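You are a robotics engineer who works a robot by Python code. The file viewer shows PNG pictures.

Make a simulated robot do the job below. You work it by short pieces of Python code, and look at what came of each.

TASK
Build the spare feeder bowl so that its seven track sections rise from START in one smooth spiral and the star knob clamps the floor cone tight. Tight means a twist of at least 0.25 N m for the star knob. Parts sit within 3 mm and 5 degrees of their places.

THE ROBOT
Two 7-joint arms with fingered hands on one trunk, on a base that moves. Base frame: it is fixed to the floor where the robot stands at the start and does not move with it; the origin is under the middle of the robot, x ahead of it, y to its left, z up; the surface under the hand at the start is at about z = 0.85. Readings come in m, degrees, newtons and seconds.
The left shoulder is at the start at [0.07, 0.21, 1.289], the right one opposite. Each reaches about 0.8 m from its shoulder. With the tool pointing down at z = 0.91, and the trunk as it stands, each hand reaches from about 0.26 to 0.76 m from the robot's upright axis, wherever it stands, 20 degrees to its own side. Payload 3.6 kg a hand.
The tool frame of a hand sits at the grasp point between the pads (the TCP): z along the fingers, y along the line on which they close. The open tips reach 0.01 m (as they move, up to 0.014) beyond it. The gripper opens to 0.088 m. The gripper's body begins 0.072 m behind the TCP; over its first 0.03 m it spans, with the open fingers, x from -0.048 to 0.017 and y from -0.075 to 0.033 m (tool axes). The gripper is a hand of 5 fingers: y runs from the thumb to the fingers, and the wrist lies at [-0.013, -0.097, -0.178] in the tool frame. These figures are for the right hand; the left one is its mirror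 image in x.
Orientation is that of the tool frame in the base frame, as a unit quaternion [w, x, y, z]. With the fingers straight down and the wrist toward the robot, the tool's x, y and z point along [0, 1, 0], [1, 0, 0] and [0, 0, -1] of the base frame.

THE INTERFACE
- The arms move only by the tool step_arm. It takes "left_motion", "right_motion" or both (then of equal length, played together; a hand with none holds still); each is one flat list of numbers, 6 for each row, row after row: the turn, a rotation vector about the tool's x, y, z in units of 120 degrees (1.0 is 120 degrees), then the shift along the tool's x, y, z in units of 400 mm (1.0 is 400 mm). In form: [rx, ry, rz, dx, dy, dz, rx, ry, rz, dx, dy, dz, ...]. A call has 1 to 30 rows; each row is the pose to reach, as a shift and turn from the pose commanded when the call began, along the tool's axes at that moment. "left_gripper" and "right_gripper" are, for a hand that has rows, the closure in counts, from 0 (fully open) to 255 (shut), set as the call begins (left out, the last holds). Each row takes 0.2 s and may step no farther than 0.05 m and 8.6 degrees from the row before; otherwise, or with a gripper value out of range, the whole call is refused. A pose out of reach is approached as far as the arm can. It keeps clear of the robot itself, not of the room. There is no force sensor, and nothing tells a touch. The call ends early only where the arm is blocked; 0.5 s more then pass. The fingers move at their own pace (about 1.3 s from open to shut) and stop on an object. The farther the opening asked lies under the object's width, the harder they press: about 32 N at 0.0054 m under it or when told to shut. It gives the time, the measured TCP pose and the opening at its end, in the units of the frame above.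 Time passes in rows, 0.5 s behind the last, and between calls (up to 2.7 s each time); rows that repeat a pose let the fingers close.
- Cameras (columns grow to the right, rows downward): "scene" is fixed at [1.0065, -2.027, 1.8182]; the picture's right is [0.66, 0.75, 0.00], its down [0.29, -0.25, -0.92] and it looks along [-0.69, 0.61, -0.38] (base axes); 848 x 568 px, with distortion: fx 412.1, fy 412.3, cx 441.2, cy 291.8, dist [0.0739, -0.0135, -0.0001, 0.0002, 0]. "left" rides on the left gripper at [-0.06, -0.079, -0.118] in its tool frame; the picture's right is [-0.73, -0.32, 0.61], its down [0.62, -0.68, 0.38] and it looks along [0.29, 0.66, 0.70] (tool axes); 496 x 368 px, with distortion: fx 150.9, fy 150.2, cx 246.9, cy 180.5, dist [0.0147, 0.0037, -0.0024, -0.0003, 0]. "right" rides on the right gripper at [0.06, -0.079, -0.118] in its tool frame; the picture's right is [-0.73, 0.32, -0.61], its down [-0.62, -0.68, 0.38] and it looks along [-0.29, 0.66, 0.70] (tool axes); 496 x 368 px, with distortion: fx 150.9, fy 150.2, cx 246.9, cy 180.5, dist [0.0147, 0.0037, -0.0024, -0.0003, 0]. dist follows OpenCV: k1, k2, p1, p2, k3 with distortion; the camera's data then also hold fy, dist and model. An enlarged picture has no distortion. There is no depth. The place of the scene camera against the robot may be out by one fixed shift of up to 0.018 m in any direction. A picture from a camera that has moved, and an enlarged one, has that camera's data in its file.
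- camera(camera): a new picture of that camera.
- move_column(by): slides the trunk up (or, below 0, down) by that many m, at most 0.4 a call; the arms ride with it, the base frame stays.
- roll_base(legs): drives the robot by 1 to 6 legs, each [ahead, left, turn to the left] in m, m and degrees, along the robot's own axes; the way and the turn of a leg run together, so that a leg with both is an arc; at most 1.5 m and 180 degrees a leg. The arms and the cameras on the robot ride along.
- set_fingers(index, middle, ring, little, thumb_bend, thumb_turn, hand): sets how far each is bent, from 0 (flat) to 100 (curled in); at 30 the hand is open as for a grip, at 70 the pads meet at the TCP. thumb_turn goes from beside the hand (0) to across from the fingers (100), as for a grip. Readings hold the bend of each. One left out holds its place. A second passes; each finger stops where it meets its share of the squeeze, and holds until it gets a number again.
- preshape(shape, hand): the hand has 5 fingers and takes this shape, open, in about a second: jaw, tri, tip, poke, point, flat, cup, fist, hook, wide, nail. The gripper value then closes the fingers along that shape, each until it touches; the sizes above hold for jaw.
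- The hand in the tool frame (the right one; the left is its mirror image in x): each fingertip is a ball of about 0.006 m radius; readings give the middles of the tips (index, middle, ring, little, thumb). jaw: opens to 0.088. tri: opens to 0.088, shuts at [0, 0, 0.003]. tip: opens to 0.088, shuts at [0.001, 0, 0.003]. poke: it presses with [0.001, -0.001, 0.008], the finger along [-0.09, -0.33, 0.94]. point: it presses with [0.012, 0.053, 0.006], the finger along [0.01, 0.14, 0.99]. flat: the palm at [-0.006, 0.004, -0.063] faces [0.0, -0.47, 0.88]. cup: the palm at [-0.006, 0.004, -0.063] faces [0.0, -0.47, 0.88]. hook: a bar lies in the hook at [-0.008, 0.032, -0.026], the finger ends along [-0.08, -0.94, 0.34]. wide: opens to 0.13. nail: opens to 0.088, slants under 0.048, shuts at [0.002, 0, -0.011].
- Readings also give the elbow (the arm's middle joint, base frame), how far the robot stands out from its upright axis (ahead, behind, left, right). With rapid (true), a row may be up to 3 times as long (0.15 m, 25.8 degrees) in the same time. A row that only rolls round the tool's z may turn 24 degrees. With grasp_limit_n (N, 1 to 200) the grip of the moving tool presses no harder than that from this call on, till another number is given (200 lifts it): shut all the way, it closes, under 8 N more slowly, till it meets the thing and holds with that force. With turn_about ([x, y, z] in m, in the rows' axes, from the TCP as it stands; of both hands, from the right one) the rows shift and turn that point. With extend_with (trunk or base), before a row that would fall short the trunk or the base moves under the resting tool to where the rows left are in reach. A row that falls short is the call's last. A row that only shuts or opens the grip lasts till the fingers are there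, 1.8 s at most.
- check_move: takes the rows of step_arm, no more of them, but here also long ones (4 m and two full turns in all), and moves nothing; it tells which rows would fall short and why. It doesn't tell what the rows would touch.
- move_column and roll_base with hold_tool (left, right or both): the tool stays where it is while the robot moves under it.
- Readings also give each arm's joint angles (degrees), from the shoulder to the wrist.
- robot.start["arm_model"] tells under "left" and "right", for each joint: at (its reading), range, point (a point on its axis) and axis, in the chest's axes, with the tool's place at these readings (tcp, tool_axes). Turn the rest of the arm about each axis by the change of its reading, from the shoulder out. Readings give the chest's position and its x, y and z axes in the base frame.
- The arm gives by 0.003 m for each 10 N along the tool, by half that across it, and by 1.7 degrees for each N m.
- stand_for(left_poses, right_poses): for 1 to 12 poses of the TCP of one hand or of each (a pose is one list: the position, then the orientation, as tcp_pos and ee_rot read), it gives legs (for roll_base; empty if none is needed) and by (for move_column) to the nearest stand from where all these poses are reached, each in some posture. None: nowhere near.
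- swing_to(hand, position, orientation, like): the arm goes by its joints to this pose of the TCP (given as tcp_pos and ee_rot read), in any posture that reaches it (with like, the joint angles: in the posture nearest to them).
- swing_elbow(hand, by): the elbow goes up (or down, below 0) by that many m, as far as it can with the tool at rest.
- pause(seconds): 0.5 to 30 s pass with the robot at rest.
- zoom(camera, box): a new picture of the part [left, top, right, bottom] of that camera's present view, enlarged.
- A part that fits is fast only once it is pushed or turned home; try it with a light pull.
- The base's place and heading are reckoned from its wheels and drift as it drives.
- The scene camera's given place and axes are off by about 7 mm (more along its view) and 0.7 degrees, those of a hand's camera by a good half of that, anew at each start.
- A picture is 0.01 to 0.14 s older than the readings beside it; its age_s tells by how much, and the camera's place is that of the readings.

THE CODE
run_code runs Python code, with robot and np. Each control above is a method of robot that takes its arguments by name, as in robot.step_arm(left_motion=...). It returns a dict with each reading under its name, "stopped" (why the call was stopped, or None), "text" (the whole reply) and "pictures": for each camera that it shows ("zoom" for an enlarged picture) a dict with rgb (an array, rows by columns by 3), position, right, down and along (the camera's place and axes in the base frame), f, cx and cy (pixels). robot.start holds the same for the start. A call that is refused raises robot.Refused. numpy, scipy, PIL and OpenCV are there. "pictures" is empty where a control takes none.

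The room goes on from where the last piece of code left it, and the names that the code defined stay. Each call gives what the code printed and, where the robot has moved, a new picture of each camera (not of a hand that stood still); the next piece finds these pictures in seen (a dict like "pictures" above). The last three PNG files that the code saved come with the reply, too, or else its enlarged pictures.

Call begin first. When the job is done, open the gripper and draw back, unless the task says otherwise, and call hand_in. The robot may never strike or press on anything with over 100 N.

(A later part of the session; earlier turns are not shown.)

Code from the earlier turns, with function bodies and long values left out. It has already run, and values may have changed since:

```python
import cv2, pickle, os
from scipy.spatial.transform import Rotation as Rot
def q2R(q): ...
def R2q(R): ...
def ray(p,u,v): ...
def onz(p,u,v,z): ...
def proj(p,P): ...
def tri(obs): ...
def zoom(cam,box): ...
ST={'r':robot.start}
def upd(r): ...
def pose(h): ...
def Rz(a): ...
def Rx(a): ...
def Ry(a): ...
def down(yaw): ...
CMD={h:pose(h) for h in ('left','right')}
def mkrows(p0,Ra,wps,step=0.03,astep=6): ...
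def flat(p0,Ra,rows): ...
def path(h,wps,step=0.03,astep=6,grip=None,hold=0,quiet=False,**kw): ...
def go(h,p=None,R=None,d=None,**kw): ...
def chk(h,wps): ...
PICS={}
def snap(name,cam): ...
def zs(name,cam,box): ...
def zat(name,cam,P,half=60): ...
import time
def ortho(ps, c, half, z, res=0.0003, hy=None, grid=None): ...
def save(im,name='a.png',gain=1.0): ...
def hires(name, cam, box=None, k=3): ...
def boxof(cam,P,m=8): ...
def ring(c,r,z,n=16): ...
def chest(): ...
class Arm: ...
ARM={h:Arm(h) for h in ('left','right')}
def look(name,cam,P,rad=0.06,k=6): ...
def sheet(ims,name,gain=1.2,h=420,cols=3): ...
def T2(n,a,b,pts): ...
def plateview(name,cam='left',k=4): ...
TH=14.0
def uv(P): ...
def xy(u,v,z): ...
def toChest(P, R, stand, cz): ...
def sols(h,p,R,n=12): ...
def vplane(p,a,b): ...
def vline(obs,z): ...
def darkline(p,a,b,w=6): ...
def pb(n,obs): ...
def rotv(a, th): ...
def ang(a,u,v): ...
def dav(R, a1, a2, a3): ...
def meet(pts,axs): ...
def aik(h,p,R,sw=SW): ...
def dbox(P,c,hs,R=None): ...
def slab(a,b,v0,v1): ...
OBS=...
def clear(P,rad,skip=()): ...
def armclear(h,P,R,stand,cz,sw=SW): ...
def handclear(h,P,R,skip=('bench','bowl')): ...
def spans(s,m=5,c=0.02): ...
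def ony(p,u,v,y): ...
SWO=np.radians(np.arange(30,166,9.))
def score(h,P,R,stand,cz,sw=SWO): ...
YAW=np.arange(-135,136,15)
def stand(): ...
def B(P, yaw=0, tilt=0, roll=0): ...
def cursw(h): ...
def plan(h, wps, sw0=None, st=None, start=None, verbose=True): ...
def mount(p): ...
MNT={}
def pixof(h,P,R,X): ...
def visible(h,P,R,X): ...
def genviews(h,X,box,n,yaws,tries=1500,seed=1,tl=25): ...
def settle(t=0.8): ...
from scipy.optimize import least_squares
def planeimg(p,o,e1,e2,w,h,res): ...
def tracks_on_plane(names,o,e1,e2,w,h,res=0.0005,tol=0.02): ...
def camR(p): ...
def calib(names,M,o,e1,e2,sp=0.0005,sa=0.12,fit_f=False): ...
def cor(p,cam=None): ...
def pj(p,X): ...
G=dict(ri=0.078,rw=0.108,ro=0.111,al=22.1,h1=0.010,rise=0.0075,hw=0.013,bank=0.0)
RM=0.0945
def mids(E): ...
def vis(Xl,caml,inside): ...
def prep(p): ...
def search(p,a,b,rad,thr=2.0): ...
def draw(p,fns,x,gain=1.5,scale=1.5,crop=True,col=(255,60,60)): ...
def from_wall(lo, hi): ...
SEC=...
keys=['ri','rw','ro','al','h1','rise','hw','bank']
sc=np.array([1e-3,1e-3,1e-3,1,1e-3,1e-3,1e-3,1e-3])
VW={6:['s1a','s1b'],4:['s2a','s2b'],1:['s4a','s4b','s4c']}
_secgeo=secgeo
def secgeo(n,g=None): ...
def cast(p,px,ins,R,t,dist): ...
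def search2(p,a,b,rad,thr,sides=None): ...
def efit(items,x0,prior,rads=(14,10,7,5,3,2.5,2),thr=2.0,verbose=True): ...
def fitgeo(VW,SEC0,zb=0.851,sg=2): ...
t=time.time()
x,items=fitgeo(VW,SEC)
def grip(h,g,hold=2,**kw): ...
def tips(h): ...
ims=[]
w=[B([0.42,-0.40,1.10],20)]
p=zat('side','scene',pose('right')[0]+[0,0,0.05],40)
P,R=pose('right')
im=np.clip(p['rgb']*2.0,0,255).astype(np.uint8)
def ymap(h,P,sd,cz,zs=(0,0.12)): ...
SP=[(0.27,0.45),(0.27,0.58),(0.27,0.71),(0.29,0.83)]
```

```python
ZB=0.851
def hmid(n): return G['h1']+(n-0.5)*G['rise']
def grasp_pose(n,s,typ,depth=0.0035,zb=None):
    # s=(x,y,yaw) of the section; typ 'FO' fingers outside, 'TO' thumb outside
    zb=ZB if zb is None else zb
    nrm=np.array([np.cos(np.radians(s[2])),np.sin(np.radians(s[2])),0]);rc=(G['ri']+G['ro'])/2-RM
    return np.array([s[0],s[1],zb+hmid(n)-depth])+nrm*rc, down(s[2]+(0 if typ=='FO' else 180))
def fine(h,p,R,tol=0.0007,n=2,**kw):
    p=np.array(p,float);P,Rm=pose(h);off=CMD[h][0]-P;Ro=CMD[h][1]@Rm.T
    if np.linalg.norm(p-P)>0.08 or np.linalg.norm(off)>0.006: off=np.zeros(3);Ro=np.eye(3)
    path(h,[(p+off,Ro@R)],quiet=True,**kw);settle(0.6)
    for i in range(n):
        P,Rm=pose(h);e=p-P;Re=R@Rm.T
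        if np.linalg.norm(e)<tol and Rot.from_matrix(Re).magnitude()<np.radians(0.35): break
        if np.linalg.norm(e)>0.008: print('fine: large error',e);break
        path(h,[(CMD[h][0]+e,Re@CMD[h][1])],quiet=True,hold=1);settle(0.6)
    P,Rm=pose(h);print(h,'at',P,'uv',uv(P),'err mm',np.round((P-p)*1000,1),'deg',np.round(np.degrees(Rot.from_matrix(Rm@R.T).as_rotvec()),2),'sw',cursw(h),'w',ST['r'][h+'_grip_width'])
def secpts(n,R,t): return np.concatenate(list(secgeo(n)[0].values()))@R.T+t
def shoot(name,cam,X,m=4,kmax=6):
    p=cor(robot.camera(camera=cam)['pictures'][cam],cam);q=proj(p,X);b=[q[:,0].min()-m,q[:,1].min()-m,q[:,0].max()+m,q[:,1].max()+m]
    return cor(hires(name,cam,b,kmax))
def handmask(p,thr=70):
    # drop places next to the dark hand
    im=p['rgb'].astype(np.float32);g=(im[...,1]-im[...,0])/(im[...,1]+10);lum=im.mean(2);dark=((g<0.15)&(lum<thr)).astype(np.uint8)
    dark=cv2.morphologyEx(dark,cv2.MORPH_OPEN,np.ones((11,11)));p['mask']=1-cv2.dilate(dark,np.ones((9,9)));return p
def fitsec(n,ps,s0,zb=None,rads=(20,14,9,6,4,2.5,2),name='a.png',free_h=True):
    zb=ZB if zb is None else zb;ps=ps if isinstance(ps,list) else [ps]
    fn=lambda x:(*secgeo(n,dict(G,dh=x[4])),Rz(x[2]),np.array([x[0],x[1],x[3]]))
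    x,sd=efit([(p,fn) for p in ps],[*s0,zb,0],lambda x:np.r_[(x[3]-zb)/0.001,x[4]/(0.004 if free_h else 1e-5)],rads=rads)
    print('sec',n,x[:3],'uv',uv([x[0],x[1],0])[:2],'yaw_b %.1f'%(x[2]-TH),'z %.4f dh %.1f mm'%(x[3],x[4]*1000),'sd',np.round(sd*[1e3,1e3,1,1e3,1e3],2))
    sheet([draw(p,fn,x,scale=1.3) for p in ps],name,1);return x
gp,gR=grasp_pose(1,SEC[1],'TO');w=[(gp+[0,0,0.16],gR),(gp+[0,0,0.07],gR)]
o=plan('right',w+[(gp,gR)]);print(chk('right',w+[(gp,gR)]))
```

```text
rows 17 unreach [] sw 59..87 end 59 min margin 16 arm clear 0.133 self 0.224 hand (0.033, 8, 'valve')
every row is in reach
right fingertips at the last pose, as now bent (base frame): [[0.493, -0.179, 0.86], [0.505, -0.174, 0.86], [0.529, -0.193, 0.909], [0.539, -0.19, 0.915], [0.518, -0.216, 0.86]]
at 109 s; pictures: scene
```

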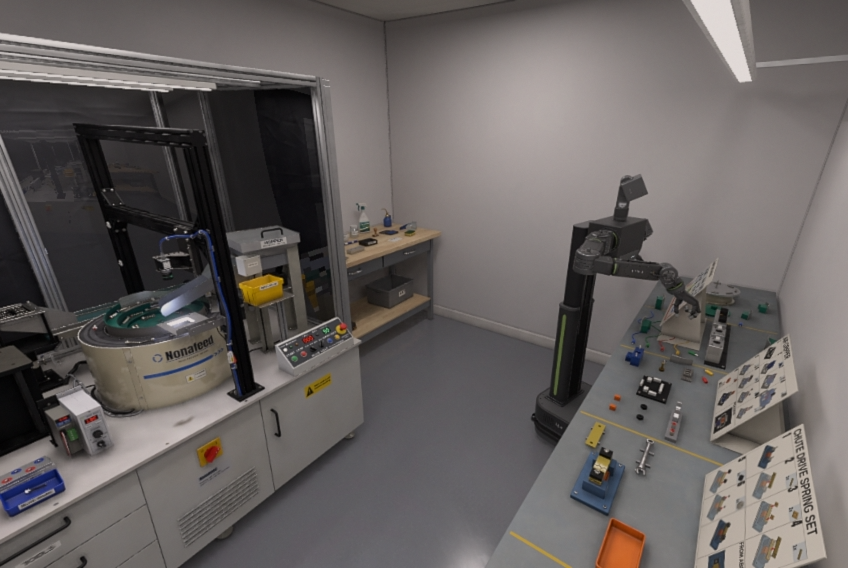

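```python
path('right',w,grip=95);settle()
p=shoot('h1','right',secpts(1,Rz(SEC[1][2]),[*SEC[1][:2],ZB]))
x=fitsec(1,p,SEC[1]);print(SEC[1],cursw('right'))
```

```text
right at [ 0.5069 -0.1954  0.9334] err mm [ 0.4 -0.6  1.4] deg [-0.26 -0.41 -0.16] w 0.0551
  edges [(108, 139)] rms 0.35
sec 1 [  0.5073  -0.1974 -65.128 ] uv [ 0.4445 -0.3143] yaw_b -79.1 z 0.8512 dh -0.0 mm sd [0.04 0.12 0.09 0.4  0.29]
a.png cell 536 447
[np.float64(0.5067420755231297), np.float64(-0.19530663790212874), np.float64(-65.2388612758134)] (np.float64(81.0), np.float64(11.888781524094526))
at 114 s; pictures: scene, right, a.png
```

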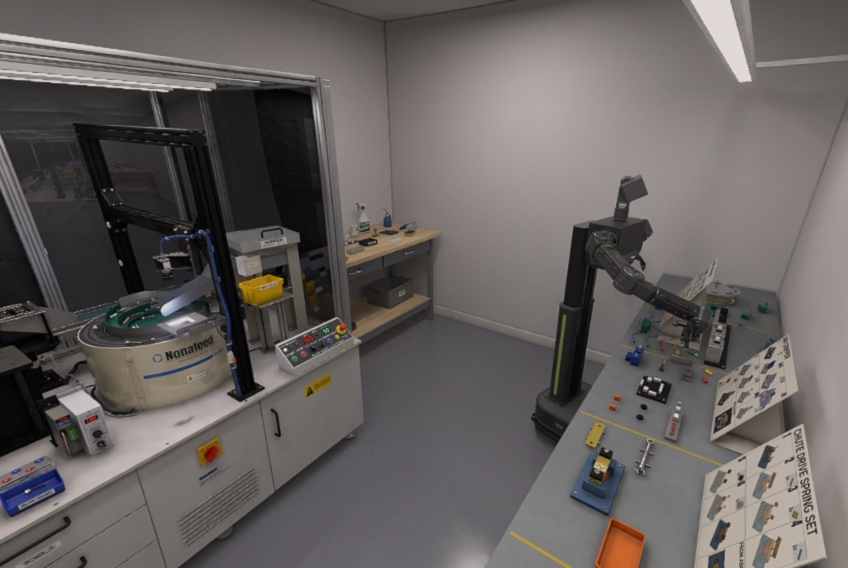

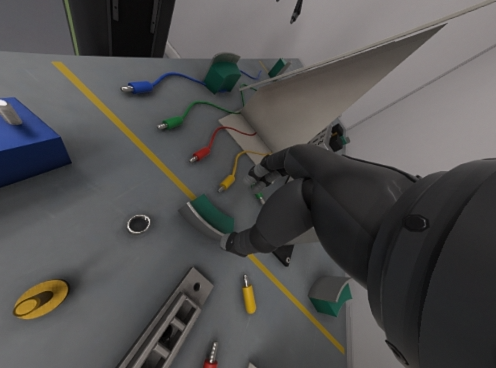

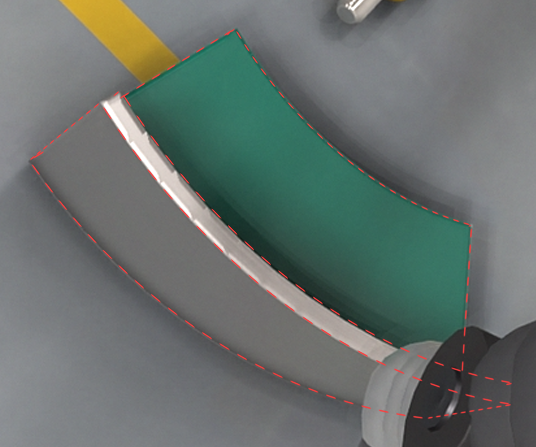

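```python
SEC[1]=list(x[:3]);gp,gR=grasp_pose(1,SEC[1],'TO')
fine('right',gp+[0,0,0.025],gR,step=0.015)
fine('right',gp+[0,0,0.0005],gR,step=0.008,n=1)
p=shoot('h1b','right',secpts(1,Rz(SEC[1][2]),[*SEC[1][:2],ZB]),m=10)
x=fitsec(1,p,SEC[1],rads=(12,8,5,3,2.5));print(tips('right'))
z=zat('side','scene',pose('right')[0]+[0,0,0.02],40);save(z,'b.png',1.6)
```

```text
right at [ 0.5071 -0.1979  0.8859] uv [ 0.4442 -0.3147  0.8859] err mm [ 0.1 -1.  -1.1] deg [-0.09 -0.14  0.31] sw (np.float64(81.0), np.float64(12.384659670377033)) w 0.0551
right at [ 0.5071 -0.1973  0.8611] uv [ 0.4443 -0.3141  0.8611] err mm [ 0.1 -0.4 -1.4] deg [ 0.21 -0.42 -0.27] sw (np.float64(81.0), np.float64(13.393272672235554)) w 0.0551
  edges [(83, 133)] rms 0.22
sec 1 [  0.507   -0.1965 -65.4213] uv [ 0.4444 -0.3133] yaw_b -79.4 z 0.8512 dh 0.9 mm sd [0.05 0.22 0.09 0.42 0.21]
a.png cell 674 574
[[  7.1  33.9   2.9]
 [ -6.7  33.6   3.1]
 [-20.9  -6.4 -45.3]
 [-31.6  -6.8 -52.4]
 [  0.1 -35.1   2.3]]
at 121 s; pictures: scene, right, a.png, b.png
```

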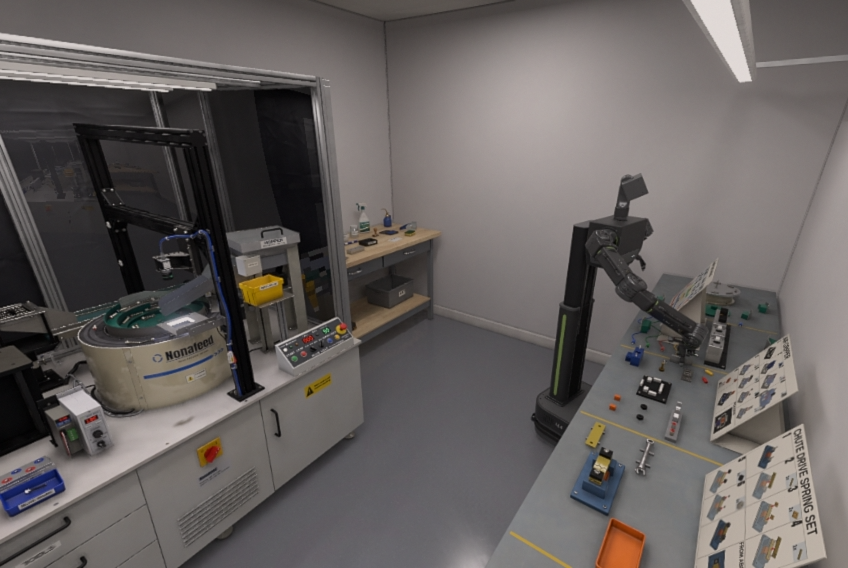

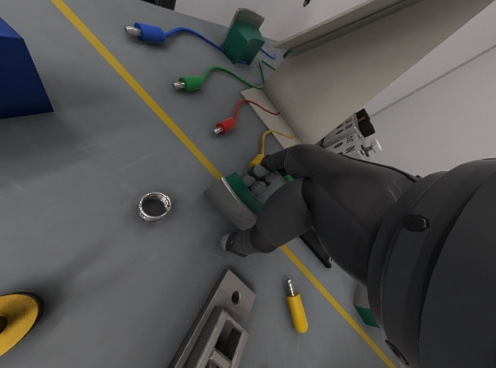

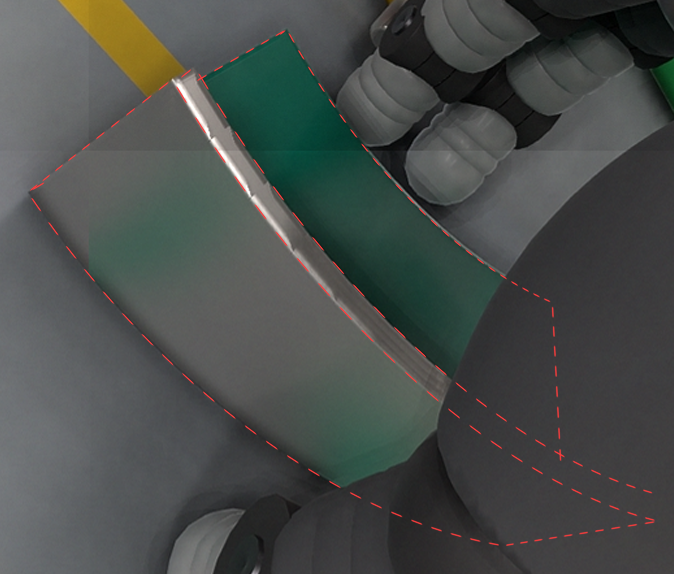

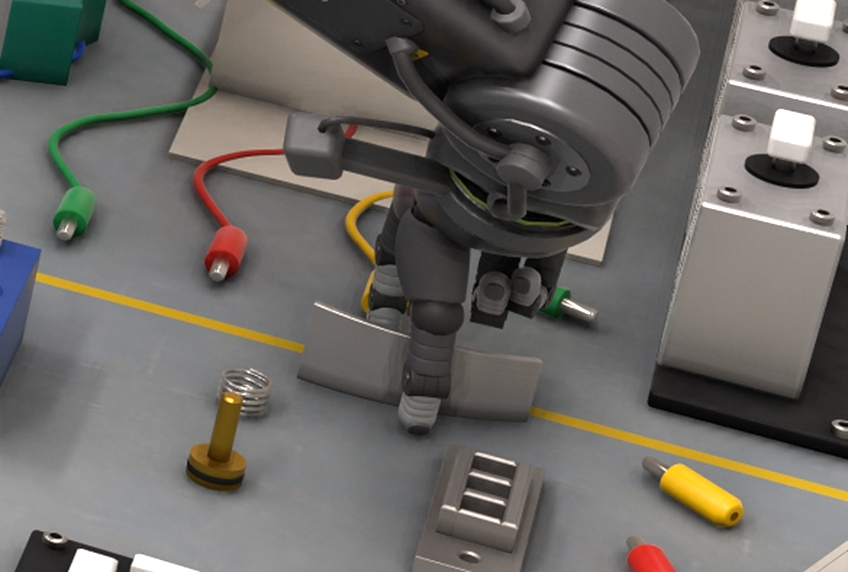

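```python
go('right',d=[0,0,0.001],quiet=True)
r=grip('right',255,hold=3,grasp_limit_n=15);print(r['right_grip_width'],r['right_bend'],tips('right'))
def camtool(p,h):
    # tool pose that belongs to a picture's (uncorrected) camera pose
    t,Rm=MNT[h];R=camR(p)@Rm.T;return p['position']-R@t,R
def mounts():
    for h in ('left','right'):
        ms=[mount(p) for p in PICS.values() if p.get('cam')==h and 'tool' in p]
        MNT[h]=(np.mean([m[0] for m in ms],0),Rot.from_matrix([m[1] for m in ms]).mean().as_matrix())
mounts();print(MNT)
def fit6(n,ps,R0_,t0,rads=(24,16,10,6,4,2.5,2),name='a.png',sa=4,st=0.006,dz=None):
    ps=ps if isinstance(ps,list) else [ps]
    fn=lambda x:(*secgeo(n),cv2.Rodrigues(x[3:6])[0]@R0_,t0+x[:3])
    x,sd=efit([(p,fn) for p in ps],np.zeros(6),lambda x:np.r_[x[:3]/st,x[3:]/np.radians(sa)],rads=rads)
    _,_,R,t=fn(x);print('fit6 t',t,'d mm',np.round(x[:3]*1e3,1),'rot',np.round(np.degrees(x[3:]),2),'sd',np.round(np.r_[sd[:3]*1e3,np.degrees(sd[3:])],2))
    if name: sheet([draw(p,fn,x,scale=1.3) for p in ps],name,1)
    return R,t
def inhand(h,n,Rh,th,name='a.png',**kw):
    # Rh,th: guess of the section's frame in the tool frame
    settle(0.6);P,R=pose(h);p=shoot('ih',h,secpts(n,R@Rh,P+R@th),m=8);handmask(p,45);P,R=camtool(PICS['ih'],h)
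    Rs,ts=fit6(n,p,R@Rh,P+R@th,name=name,**kw);Rh2,th2=R.T@Rs,R.T@(ts-P)
    print('in hand t mm',np.round(th2*1e3,1),'turn vs guess (tool xyz)',np.round(np.degrees(Rot.from_matrix(Rh2@Rh.T).as_rotvec()),2),'section tilt deg %.2f'%np.degrees(np.arccos(Rs[2,2])))
    return Rh2,th2
Rh,th=gR.T@Rz(SEC[1][2]),gR.T@(np.array([*SEC[1][:2],ZB])-gp)
Rh0,th0=Rh,th
go('right',d=[0,0,0.03],step=0.008)
Rh,th=inhand('right',1,Rh,th);print(ST['r']['right_grip_width'],tips('right'))
z=zat('side','scene',pose('right')[0]+[0,0,0.02],40);save(z,'b.png',1.6)
```

```text
0.0278 [58.0, 58.0, 99.0, 100.0, 56.0, 100.0] [[  6.9  19.6   3. ]
 [ -6.9  19.2   3.3]
 [-21.3  -6.5 -52.3]
 [-29.5  -6.8 -56.8]
 [  0.7 -22.4   2.6]]
{'left': (array([-0.059 , -0.08  , -0.1195]), array([[-0.726 ,  0.6236,  0.2899],
       [-0.3223, -0.6809,  0.6576],
       [ 0.6075,  0.384 ,  0.6953]])), 'right': (array([ 0.0597, -0.0796, -0.1171]), array([[-0.7258, -0.6237, -0.2901],
       [ 0.3226, -0.6811,  0.6573],
       [-0.6076,  0.3835,  0.6955]]))}
right at [ 0.5065 -0.1982  0.8923] err mm [ 1.6 -3.   0.9] deg [ 0.1  -0.45 -0.37] w 0.0277
  edges [(85, 165)] rms 0.29
fit6 t [ 0.5098 -0.2006  0.882 ] d mm [ 2.8 -1.8  0.7] rot [-0.74  2.37  1.45] sd [0.08 0.44 0.5  0.11 0.18 0.15]
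a.png cell 680 574
in hand t mm [-1.8 -3.4 10.3] turn vs guess (tool xyz) [-0.32  2.46 -1.45] section tilt deg 2.20
0.0277 [[  6.9  19.6   3. ]
 [ -6.9  19.2   3.3]
 [-21.4  -4.2 -54.8]
 [-31.3  -5.7 -58.8]
 [  0.7 -22.4   2.6]]
at 126 s; pictures: scene, right, a.png, b.png
```

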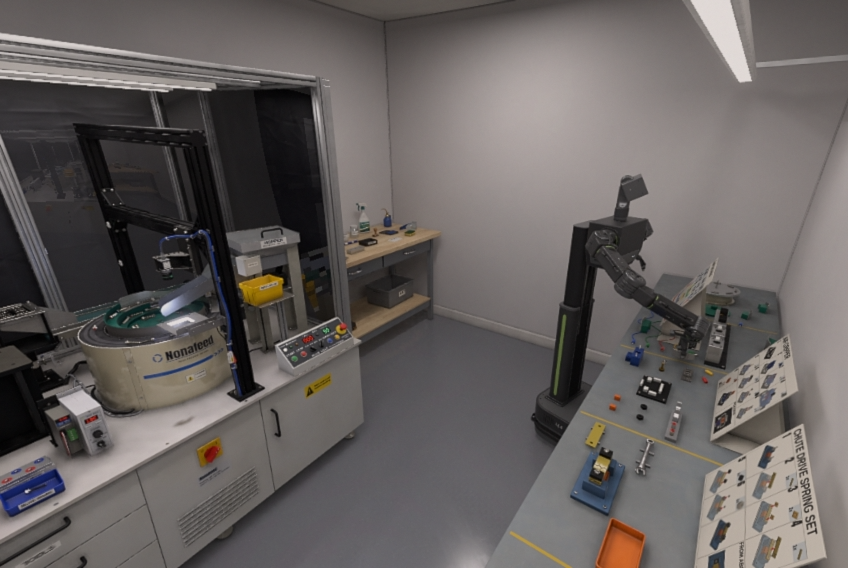

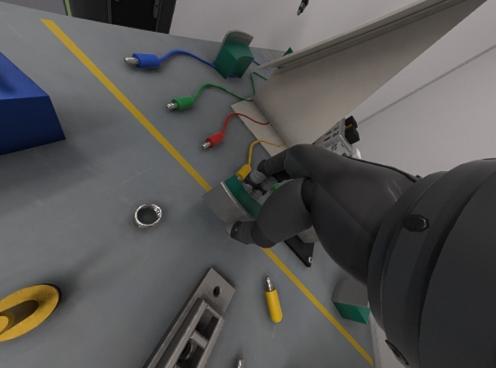

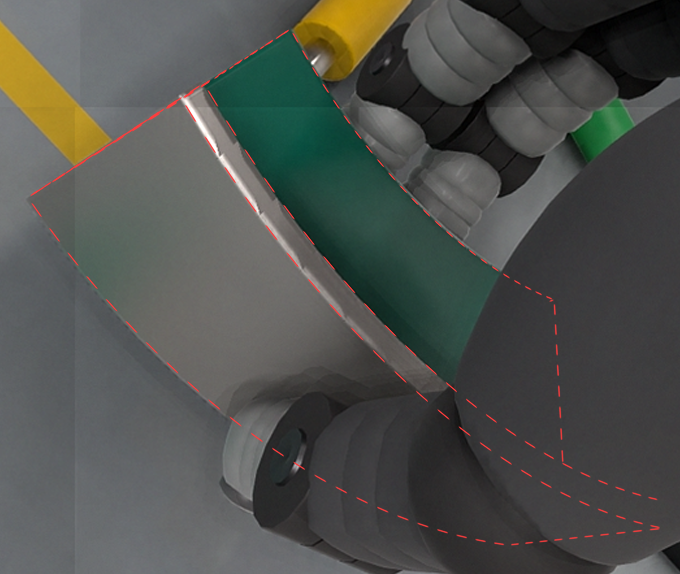

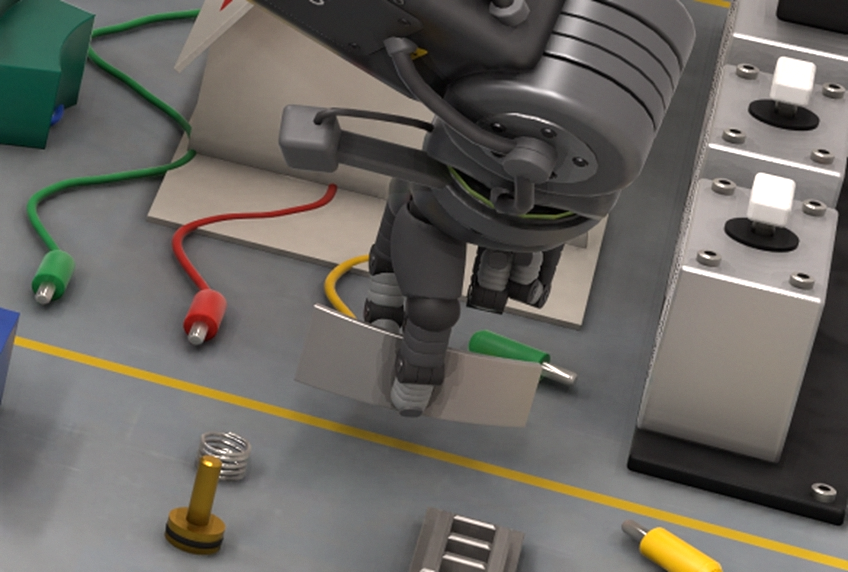

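```python
IH={'right':(1,Rh,th)}
def resync():
    for h in CMD: CMD[h]=pose(h)
def bodypts():
    # spheres of the robot in its own frame (x,y,z,r)
    r=ST['r'];c,Rc=chest();hd=r['robot x, y, heading'][2];out=[]
    for h in ('left','right'):
        p,R,pts,axs=ARM[h].fk(r[h+'_joint angles'],True);Sh,E,W=pts[1],pts[3],pts[5];sx=1 if h=='right' else -1
        for t in np.linspace(0,1,6): out+= [[*(Sh+(E-Sh)*t),0.068],[*(E+(W-E)*t),0.068-0.018*t]]
        for q in [[-0.013,-0.065,-0.135,0.045],[-0.015,-0.03,-0.09,0.045],[0.06,-0.079,-0.118,0.025],[-0.01,0.02,-0.03,0.045],[0,-0.03,-0.03,0.03],[0,0,0.02,0.055]]: out.append([*(p+R@(np.array(q[:3])*[sx,1,1])),q[3]])
    for x in (-0.1,0.06):
        for y in (-0.09,0.09): out.append([x,y,-0.08,0.095])
    out=np.array(out);out[:,2]+=c[2]
    col=[[x,y,z,0.005] for x in (-0.175,-0.04) for y in (-0.085,0.085) for z in (0.83,1.0)]
    return np.r_[out,col]
OBS['leg']=([0.49,0.9,0.4],[0.27,0.025,0.4],None)
def drive(targets,do=True,need=0.03):
    legs=[];cur=np.array(stand()[0]);bp=bodypts();bp=np.r_[bp,[[x,y,0.15,0.06] for x in (-0.21,0.22) for y in (-0.2,0.2)]];worst=(9,)
    for tg in targets:
        tg=np.array(tg,float)
        d=Rz(-cur[2])[:2,:2]@(tg[:2]-cur[:2]);dh=tg[2]-cur[2]
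        steps=[]
        if abs(dh)>0.3 and np.linalg.norm(d)>0.003: raise ValueError('turn and shift in separate legs')
        legs.append([float(d[0]),float(d[1]),float(dh)])
        for s in np.linspace(0,1,25):
            c=cur+(tg-cur)*s;P=bp[:,:3]@Rz(c[2]).T+[c[0],c[1],0];D=clear(P,bp[:,3]);i,j=np.unravel_index(D.argmin(),D.shape)
            if D.min()<worst[0]: worst=(round(float(D.min()),3),list(OBS)[j],np.round(P[i],2).tolist(),np.round(c,2).tolist())
        cur=tg
    print('legs',np.round(legs,3).tolist(),'least room',worst)
    if do:
        assert worst[0]>need
        r=upd(robot.roll_base(legs=legs));settle(1.0);resync();print('stand',np.round(stand()[0],3),round(stand()[1],3))
def goto(u,v,hd,order='ts',**kw):
    c=stand()[0]
    tg=[(c[0],c[1],hd),(u,v,hd)] if order=='ts' else [(u,v,c[2]),(u,v,hd)]
    out=[];cur=np.array(c)
    for t in tg:
        if np.abs(np.array(t)-cur)[:2].max()>0.003 or abs(t[2]-cur[2])>0.3: out.append(t);cur=np.array(t)
    drive(out,**kw)
def column(cz):
    r=upd(robot.move_column(by=float(cz-stand()[1])));settle(0.6);resync();print('chest z',stand()[1])
w=[(CMD['right'][0]+[0,0,0.1],CMD['right'][1]),B([0.42,-0.36,1.10],60)];plan('right',w);path('right',w)
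goto(-0.2,0.0,0,order='st')
for q in ([0,8,0,30,0,0,0],[-10,10,0,35,0,0,0],[-20,12,20,45,60,0,0],[-20,10,0,45,90,0,-60]):
    p,R,pts,_=ARM['left'].fk(q,True);print(q,p,'elbow',pts[3],'wrist',pts[5],'cam',p+R@MNT['left'][0],'z',R[:,2],'y',R[:,1])
print(ST['r']['left_joint angles'])
```

```text
rows 10 unreach [] sw 59..72 end 72 min margin 17 arm clear 0.162 self 0.240 hand (0.035, 8, 'valve')
right at [ 0.4938 -0.2504  1.1006] err mm [-0.8 -2.7  0.6] deg [ 0.08 -0.24 -0.33] w 0.0277
legs [[-0.195, -0.049, 0.0], [0.0, 0.0, 14.1]] least room (0.085, 'board', [0.29, -0.25, 1.08], [-0.2, 0.0, 0.0])
stand [-0.199 -0.002  0.5  ] 1.294
[0, 8, 0, 30, 0, 0, 0] [ 0.2932  0.303  -0.7552] elbow [ 0.0975  0.2515 -0.3032] wrist [ 0.2183  0.2891 -0.5671] cam [ 0.2282  0.2266 -0.6365] z [-0.1204  0.1396 -0.9829] y [ 0.9927  0.0171 -0.1191]
[-10, 10, 0, 35, 0, 0, 0] [ 0.2006  0.3261 -0.7676] elbow [ 0.0446  0.2621 -0.302 ] wrist [ 0.1424  0.3069 -0.5742] cam [ 0.145   0.2466 -0.6463] z [-0.2038  0.175  -0.9632] y [ 0.9786  0.0063 -0.2059]
[-20, 12, 20, 45, 60, 0, 0] [ 0.171   0.4392 -0.7214] elbow [-0.0079  0.2823 -0.2889] wrist [ 0.0849  0.3918 -0.544 ] cam [ 0.1668  0.3681 -0.5833] z [ 0.1933 -0.1983 -0.9609] y [ 0.4185  0.9024 -0.102 ]
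[-20, 10, 0, 45, 90, 0, -60] [ 0.1573  0.3037 -0.7578] elbow [-0.0076  0.2621 -0.2934] wrist [ 0.0906  0.3018 -0.5662] cam [ 0.126   0.235  -0.6219] z [-0.1463 -0.1328 -0.9803] y [ 0.9049  0.3824 -0.1869]
[-56.5, 7.3, 89.9, 89.0, 89.2, -75.1, -63.6]
at 132 s; pictures: scene, right, left
```

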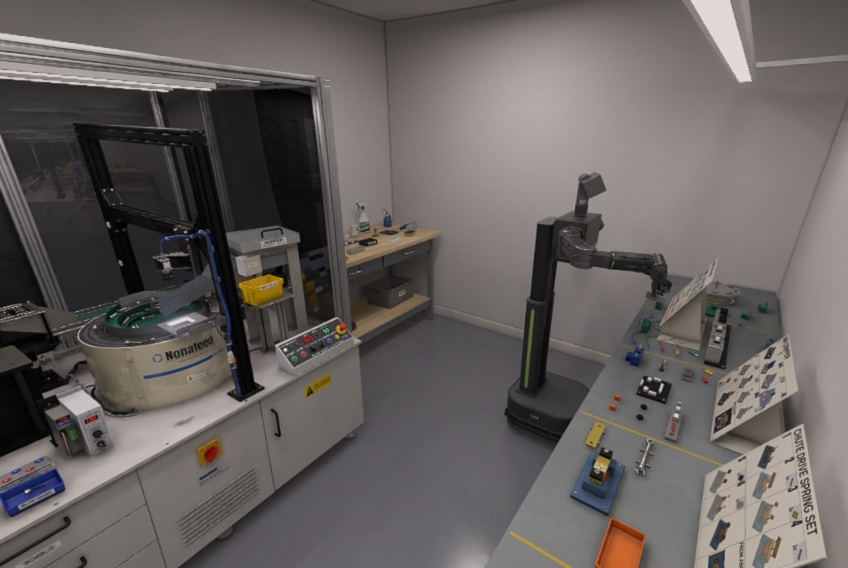

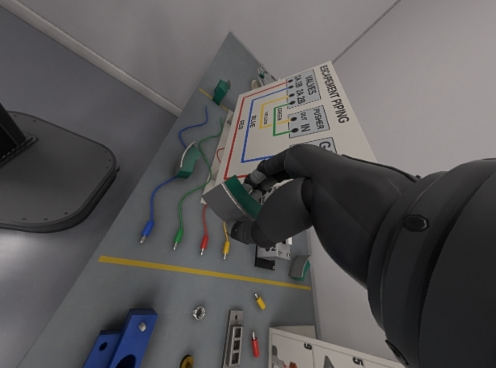

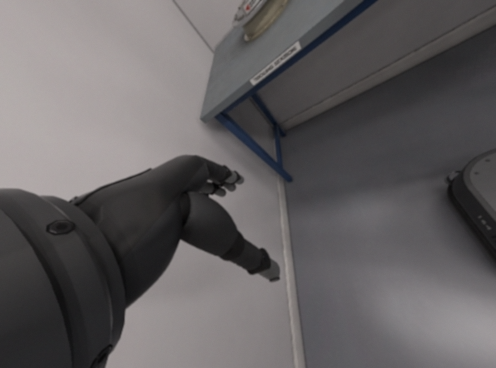

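```python
def swingq(h,q):
    c,Rc=chest();p,R=ARM[h].fk(q);r=upd(robot.swing_to(hand=h,position=[float(a) for a in Rc@p+c],orientation=R2q(Rc@R),like=[float(a) for a in q]));settle(0.6);CMD[h]=pose(h);print(h,ST['r'][h+'_joint angles'],pose(h)[0],ST['r']['stands out'])
QT=[-28,10,0,40,0,0,0]
swingq('left',QT)
p=hires('u2','left',None,2); save(p,'a.png',1.8)
```

```text
left [-28.2, 10.1, -0.3, 40.0, 12.8, 0.0, -12.5] [-0.2745  0.2616  0.5257] [0.55, 0.267, 0.362, 0.548]
at 136 s; pictures: scene, left, a.png
```

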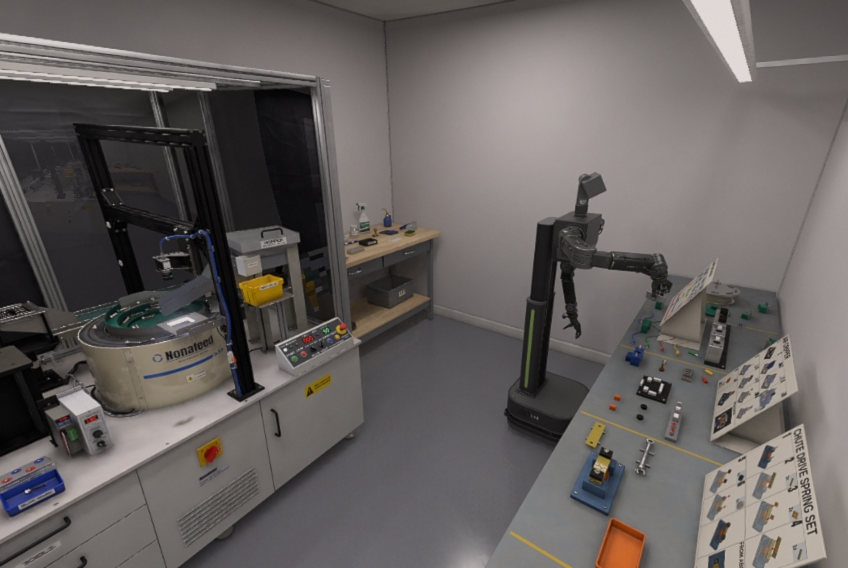

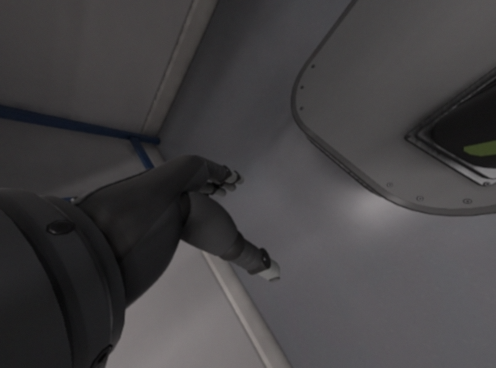

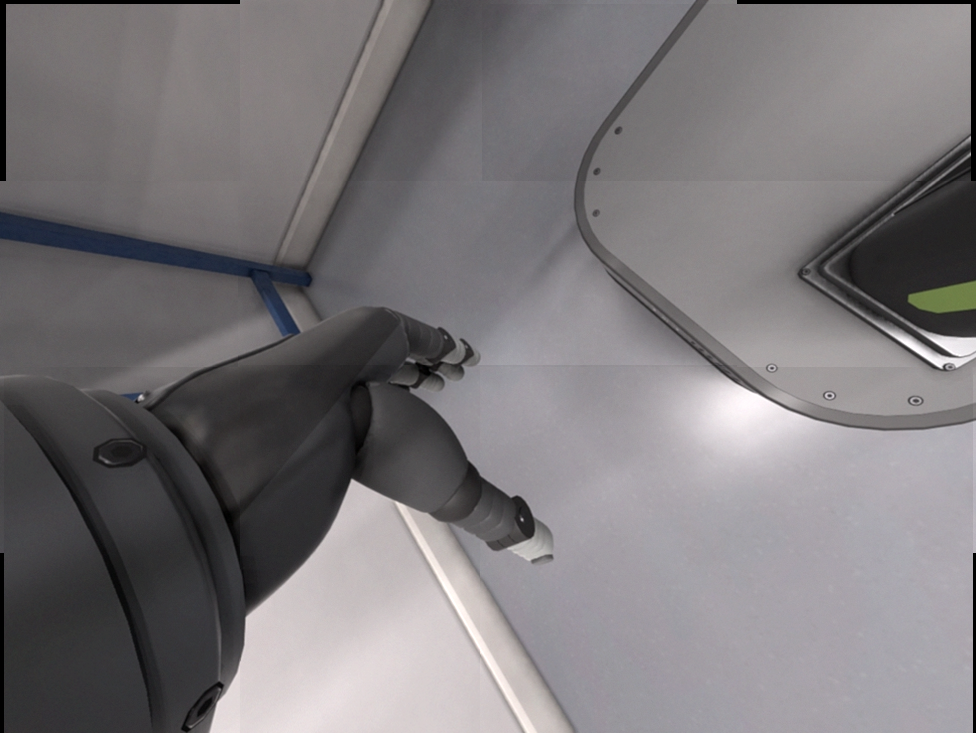

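```python
P,R=CMD['left'];w=[(P+xy(0.02,0.02,0),Rz(-75)@Ry(0)@R)];print(chk('left',w));path('left',w);settle()
p=hires('u3','left',None,2); save(p,'a.png',2.0)
path('left',[(P,R)])
goto(-0.15,0.48,25,order='ts',do=False)
print(cursw('right'),uv(pose('right')[0]))
```

```text
every row is in reach
left fingertips at the last pose, as now bent (base frame): [[-0.242, 0.246, 0.501], [-0.229, 0.251, 0.502], [-0.216, 0.256, 0.507], [-0.205, 0.256, 0.524], [-0.281, 0.326, 0.545]]
left at [-0.2609  0.2866  0.5254] err mm [-1.   0.8 -0.3] deg [ 0.5  -0.03  0.08] w 0.0875
left at [-0.2737  0.2618  0.5256] err mm [ 0.8  0.2 -0.1] deg [-0.02  0.16  0.01] w 0.0875
legs [[0.0, 0.0, 24.5], [0.247, 0.419, 0.0]] least room (-0.035, 'board', [0.38, 0.28, 1.08], [-0.17, 0.3, 25.0])
(np.float64(84.0), np.float64(23.82602443181058)) [ 0.2969 -0.2495  1.0989]
at 143 s; pictures: scene, a.png
```

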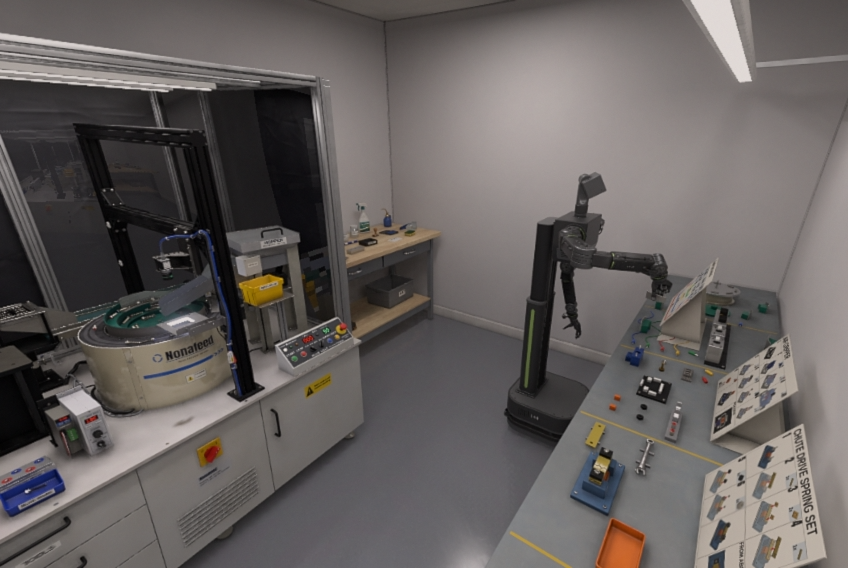

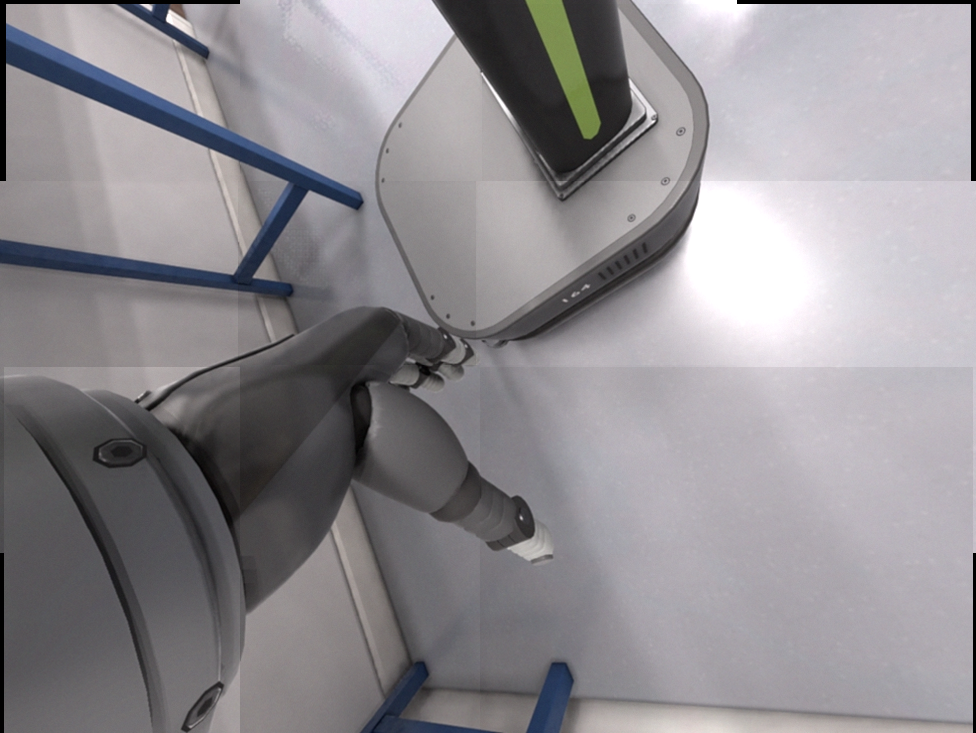

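```python
p=PICS['u3'];f1=uv(onz(p,358,201,0));f2=uv(onz(p,291,289,0));print(f1,f2,uv(onz(p,562,663,0)))
OBS['leg2']=([0.49,f1[1],0.4],[0.27,0.03,0.4],None)
drive([(-0.22,0.48,0.5),(-0.22,0.48,25),(-0.15,0.48,25)])
print(uv(pose('right')[0]),ST['r']['right_grip_width'])
```

```text
[ 0.2702 -0.4787  0.    ] [ 0.7602 -0.4779  0.    ] [0.2635 0.8918 0.    ]
legs [[-0.019, 0.484, 0.0], [0.0, 0.0, 24.5], [0.063, -0.03, 0.0]] least room (0.039, 'board', [0.3, 0.3, 1.08], [-0.22, 0.48, 7.65])
stand [-0.148  0.487 23.9  ] 1.294
[0.4062 0.4579 1.1001] 0.0261
at 150 s; pictures: scene, right, left
```

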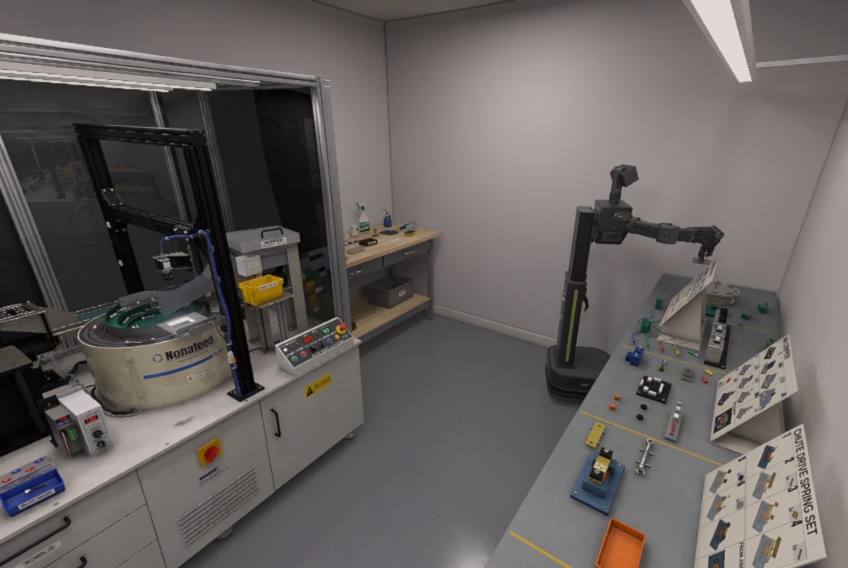

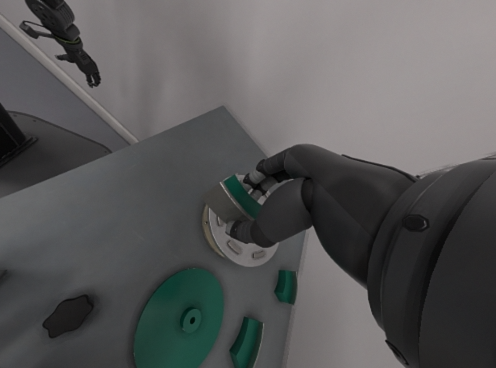

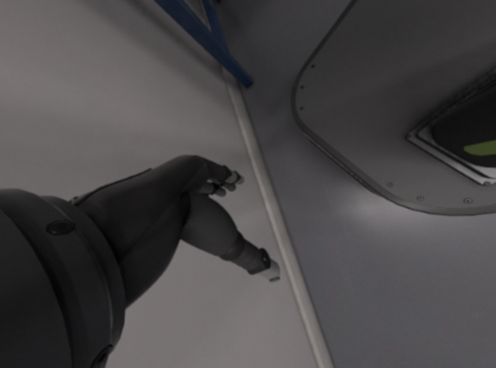

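```python
def slot_b(k):
    a=179.3-45*k;return np.array([0.498+0.094*np.cos(np.radians(a)),0.603+0.094*np.sin(np.radians(a))]),a
def bodyclear(sd,cz,tucked='left'):
    s=1 if tucked=='left' else -1
    bp=np.array([[x,y,0.15,0.06] for x in (-0.21,0.22) for y in (-0.2,0.2)]+[[x,y,0.83,0.005] for x in (-0.175,-0.04) for y in (-0.085,0.085)]+[[0.07,0.21*s,cz,0.07],[-0.05,0.26*s,cz-0.28,0.07],[-0.03,0.28*s,cz-0.45,0.06],[0,0.3*s,cz-0.6,0.06],[0,0.31*s,cz-0.75,0.06]]+[[0.06,y,cz-0.08,0.095] for y in (-0.09,0.09)])
    return clear(bp[:,:3]@Rz(sd[2]).T+[sd[0],sd[1],0],bp[:,3]).min()
def findstand(h,poses,us,vs,hds,czs,top=6,sw=SWO):
    res=[]
    for u in us:
        for v in vs:
            for hd in hds:
                for cz in czs:
                    bc=bodyclear((u,v,hd),cz,'left' if h=='right' else 'right')
                    if bc<0.05: continue
                    tot=None
                    for P,R in poses:
                        s=armclear(h,P,R,(u,v,hd),cz,sw)
                        if s is None: tot=None;break
                        sc_=np.minimum(np.minimum(s['m']/250,s['c']-0.01),s['self']+0.02);i=sc_.argmax()
                        if sc_[i]<0: tot=None;break
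                        tot=(tot or [])+[(sc_[i],s['sw'][i])]
                    if tot: res.append((round(float(min(t[0] for t in tot)),3),round(float(u),2),round(float(v),2),int(hd),cz,[int(round(t[1])) for t in tot],round(float(bc),2)))
    res.sort(key=lambda a:-a[0])
    for r_ in res[:top]: print('  ',r_)
    return res
for k in (1,4,5,6):
    c,a=slot_b(k);print(k)
    findstand('right',[([*c,0.92+hmid(k)+dz],down(a+180)) for dz in (0,0.08)],(-0.2,-0.1,0,0.07),np.arange(0.2,0.61,0.08),range(-30,91,15),(1.25,1.32,1.39),4)
```

```text
1
   (0.096, -0.2, 0.6, 90, 1.32, [30, 30], 0.08)
   (0.094, -0.2, 0.52, 90, 1.39, [30, 30], 0.16)
   (0.089, -0.2, 0.52, 90, 1.32, [30, 30], 0.16)
   (0.079, -0.2, 0.44, 90, 1.32, [30, 30], 0.24)
4
   (0.049, 0.07, 0.44, 60, 1.32, [57, 30], 0.06)
   (0.048, 0.07, 0.44, 60, 1.39, [48, 57], 0.06)
   (0.046, 0.07, 0.52, 60, 1.25, [30, 30], 0.06)
   (0.042, 0.0, 0.52, 75, 1.39, [39, 30], 0.11)
5
   (0.11, 0.0, 0.28, 90, 1.32, [30, 30], 0.1)
   (0.11, 0.0, 0.28, 90, 1.39, [30, 30], 0.1)
   (0.11, 0.0, 0.36, 75, 1.32, [30, 30], 0.11)
   (0.11, 0.0, 0.44, 75, 1.32, [30, 30], 0.11)
6
   (0.077, -0.2, 0.52, 75, 1.32, [30, 30], 0.12)
   (0.076, -0.2, 0.52, 75, 1.25, [30, 30], 0.12)
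   (0.071, -0.2, 0.52, 30, 1.39, [48, 57], 0.1)
   (0.07, -0.2, 0.52, 60, 1.32, [30, 30], 0.09)
at 150 s; pictures: none, as the robot has not moved
```

```python
for s in [(0.28,0.72),(0.28,0.76),(0.28,0.60),(0.28,0.5)]:
    print(s,'L',ymap('left',[*s,0.87],(-0.05,0.29,-28),1.29),'R',ymap('right',[*s,0.87],*stand()))
Rh,th=inhand('right',1,Rh,th,rads=(10,6,4,2.5,2))
def tool_for(Rs,ts,Rh,th):
    R=Rs@Rh.T;return np.array(ts)-R@th,R
Rs=Rz(TH+30+180);ts=xy(0.28,0.74,ZB);P,R=tool_for(Rs,ts,Rh,th)
w=[B([0.33,0.60,1.08],60),(P+[0,0,0.15],R),(P+[0,0,0.03],R)];plan('right',w+[(P,R)]);print(chk('right',w+[(P,R)]))
```

```text
(0.28, 0.72) L ###+#++++##++++++## R ........+##########
(0.28, 0.76) L ++++##+#+###+###### R ........++#########
(0.28, 0.6) L #######+..........+ R .....++++++########
(0.28, 0.5) L ##++..............+ R ..........++++#####
  edges [(77, 162)] rms 0.28
fit6 t [0.2848 0.5391 1.09  ] d mm [-0.1 -0.8  0.5] rot [-0.06 -0.17  0.18] sd [0.06 0.27 0.32 0.08 0.21 0.19]
a.png cell 690 579
in hand t mm [-1.3 -4.1  9.9] turn vs guess (tool xyz) [ 0.12 -0.13 -0.18] section tilt deg 2.28
rows 17 unreach [] sw 53..87 end 69 min margin 20 arm clear 0.093 self 0.177 hand (0.109, 0, 'board')
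every row is in reach
right fingertips at the last pose, as now bent (base frame): [[0.102, 0.809, 0.857], [0.112, 0.798, 0.858], [0.103, 0.774, 0.917], [0.109, 0.766, 0.921], [0.076, 0.776, 0.858]]
at 150 s; pictures: scene, a.png
```

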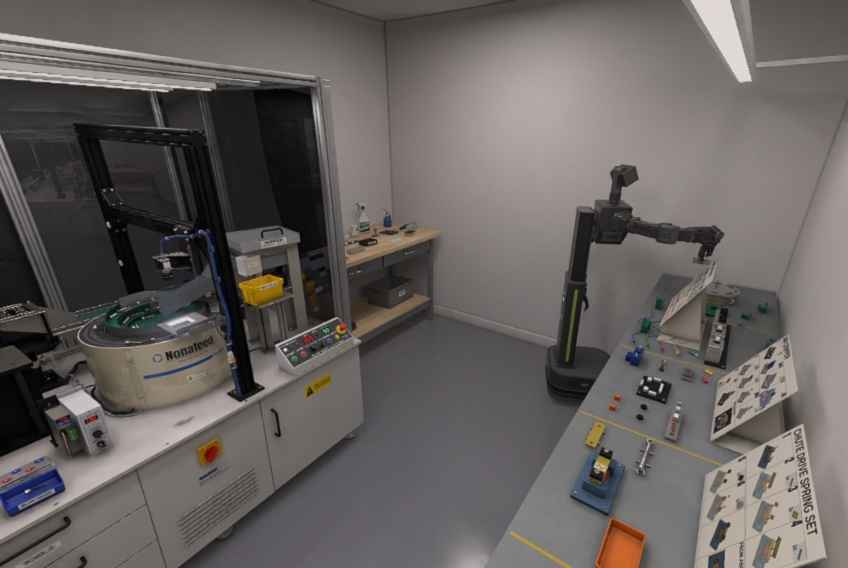

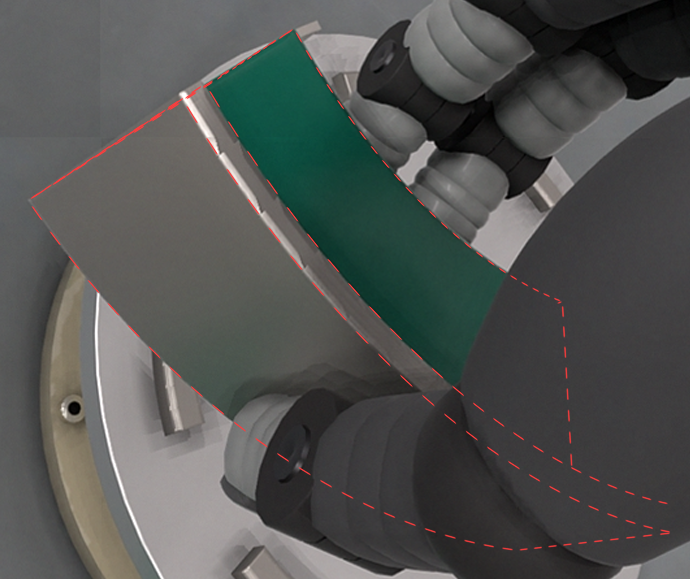

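```python
path('right',w);settle()
p=cor(hires('st1','right',[0,0,330,368],2));save(ortho(p,xy(0.3,0.7,0),0.2,ZB,0.0005,grid=0.05),'a.png',1.3);print(ts,cursw('right'))
```

```text
right at [0.0917 0.7933 0.8912] err mm [-2.8  3.5  0.4] deg [-0.1  -0.08  0.19] w 0.0266
[0.0927 0.7858 0.851 ] (np.float64(78.0), np.float64(14.566458065140836))
at 155 s; pictures: scene, right, a.png
```

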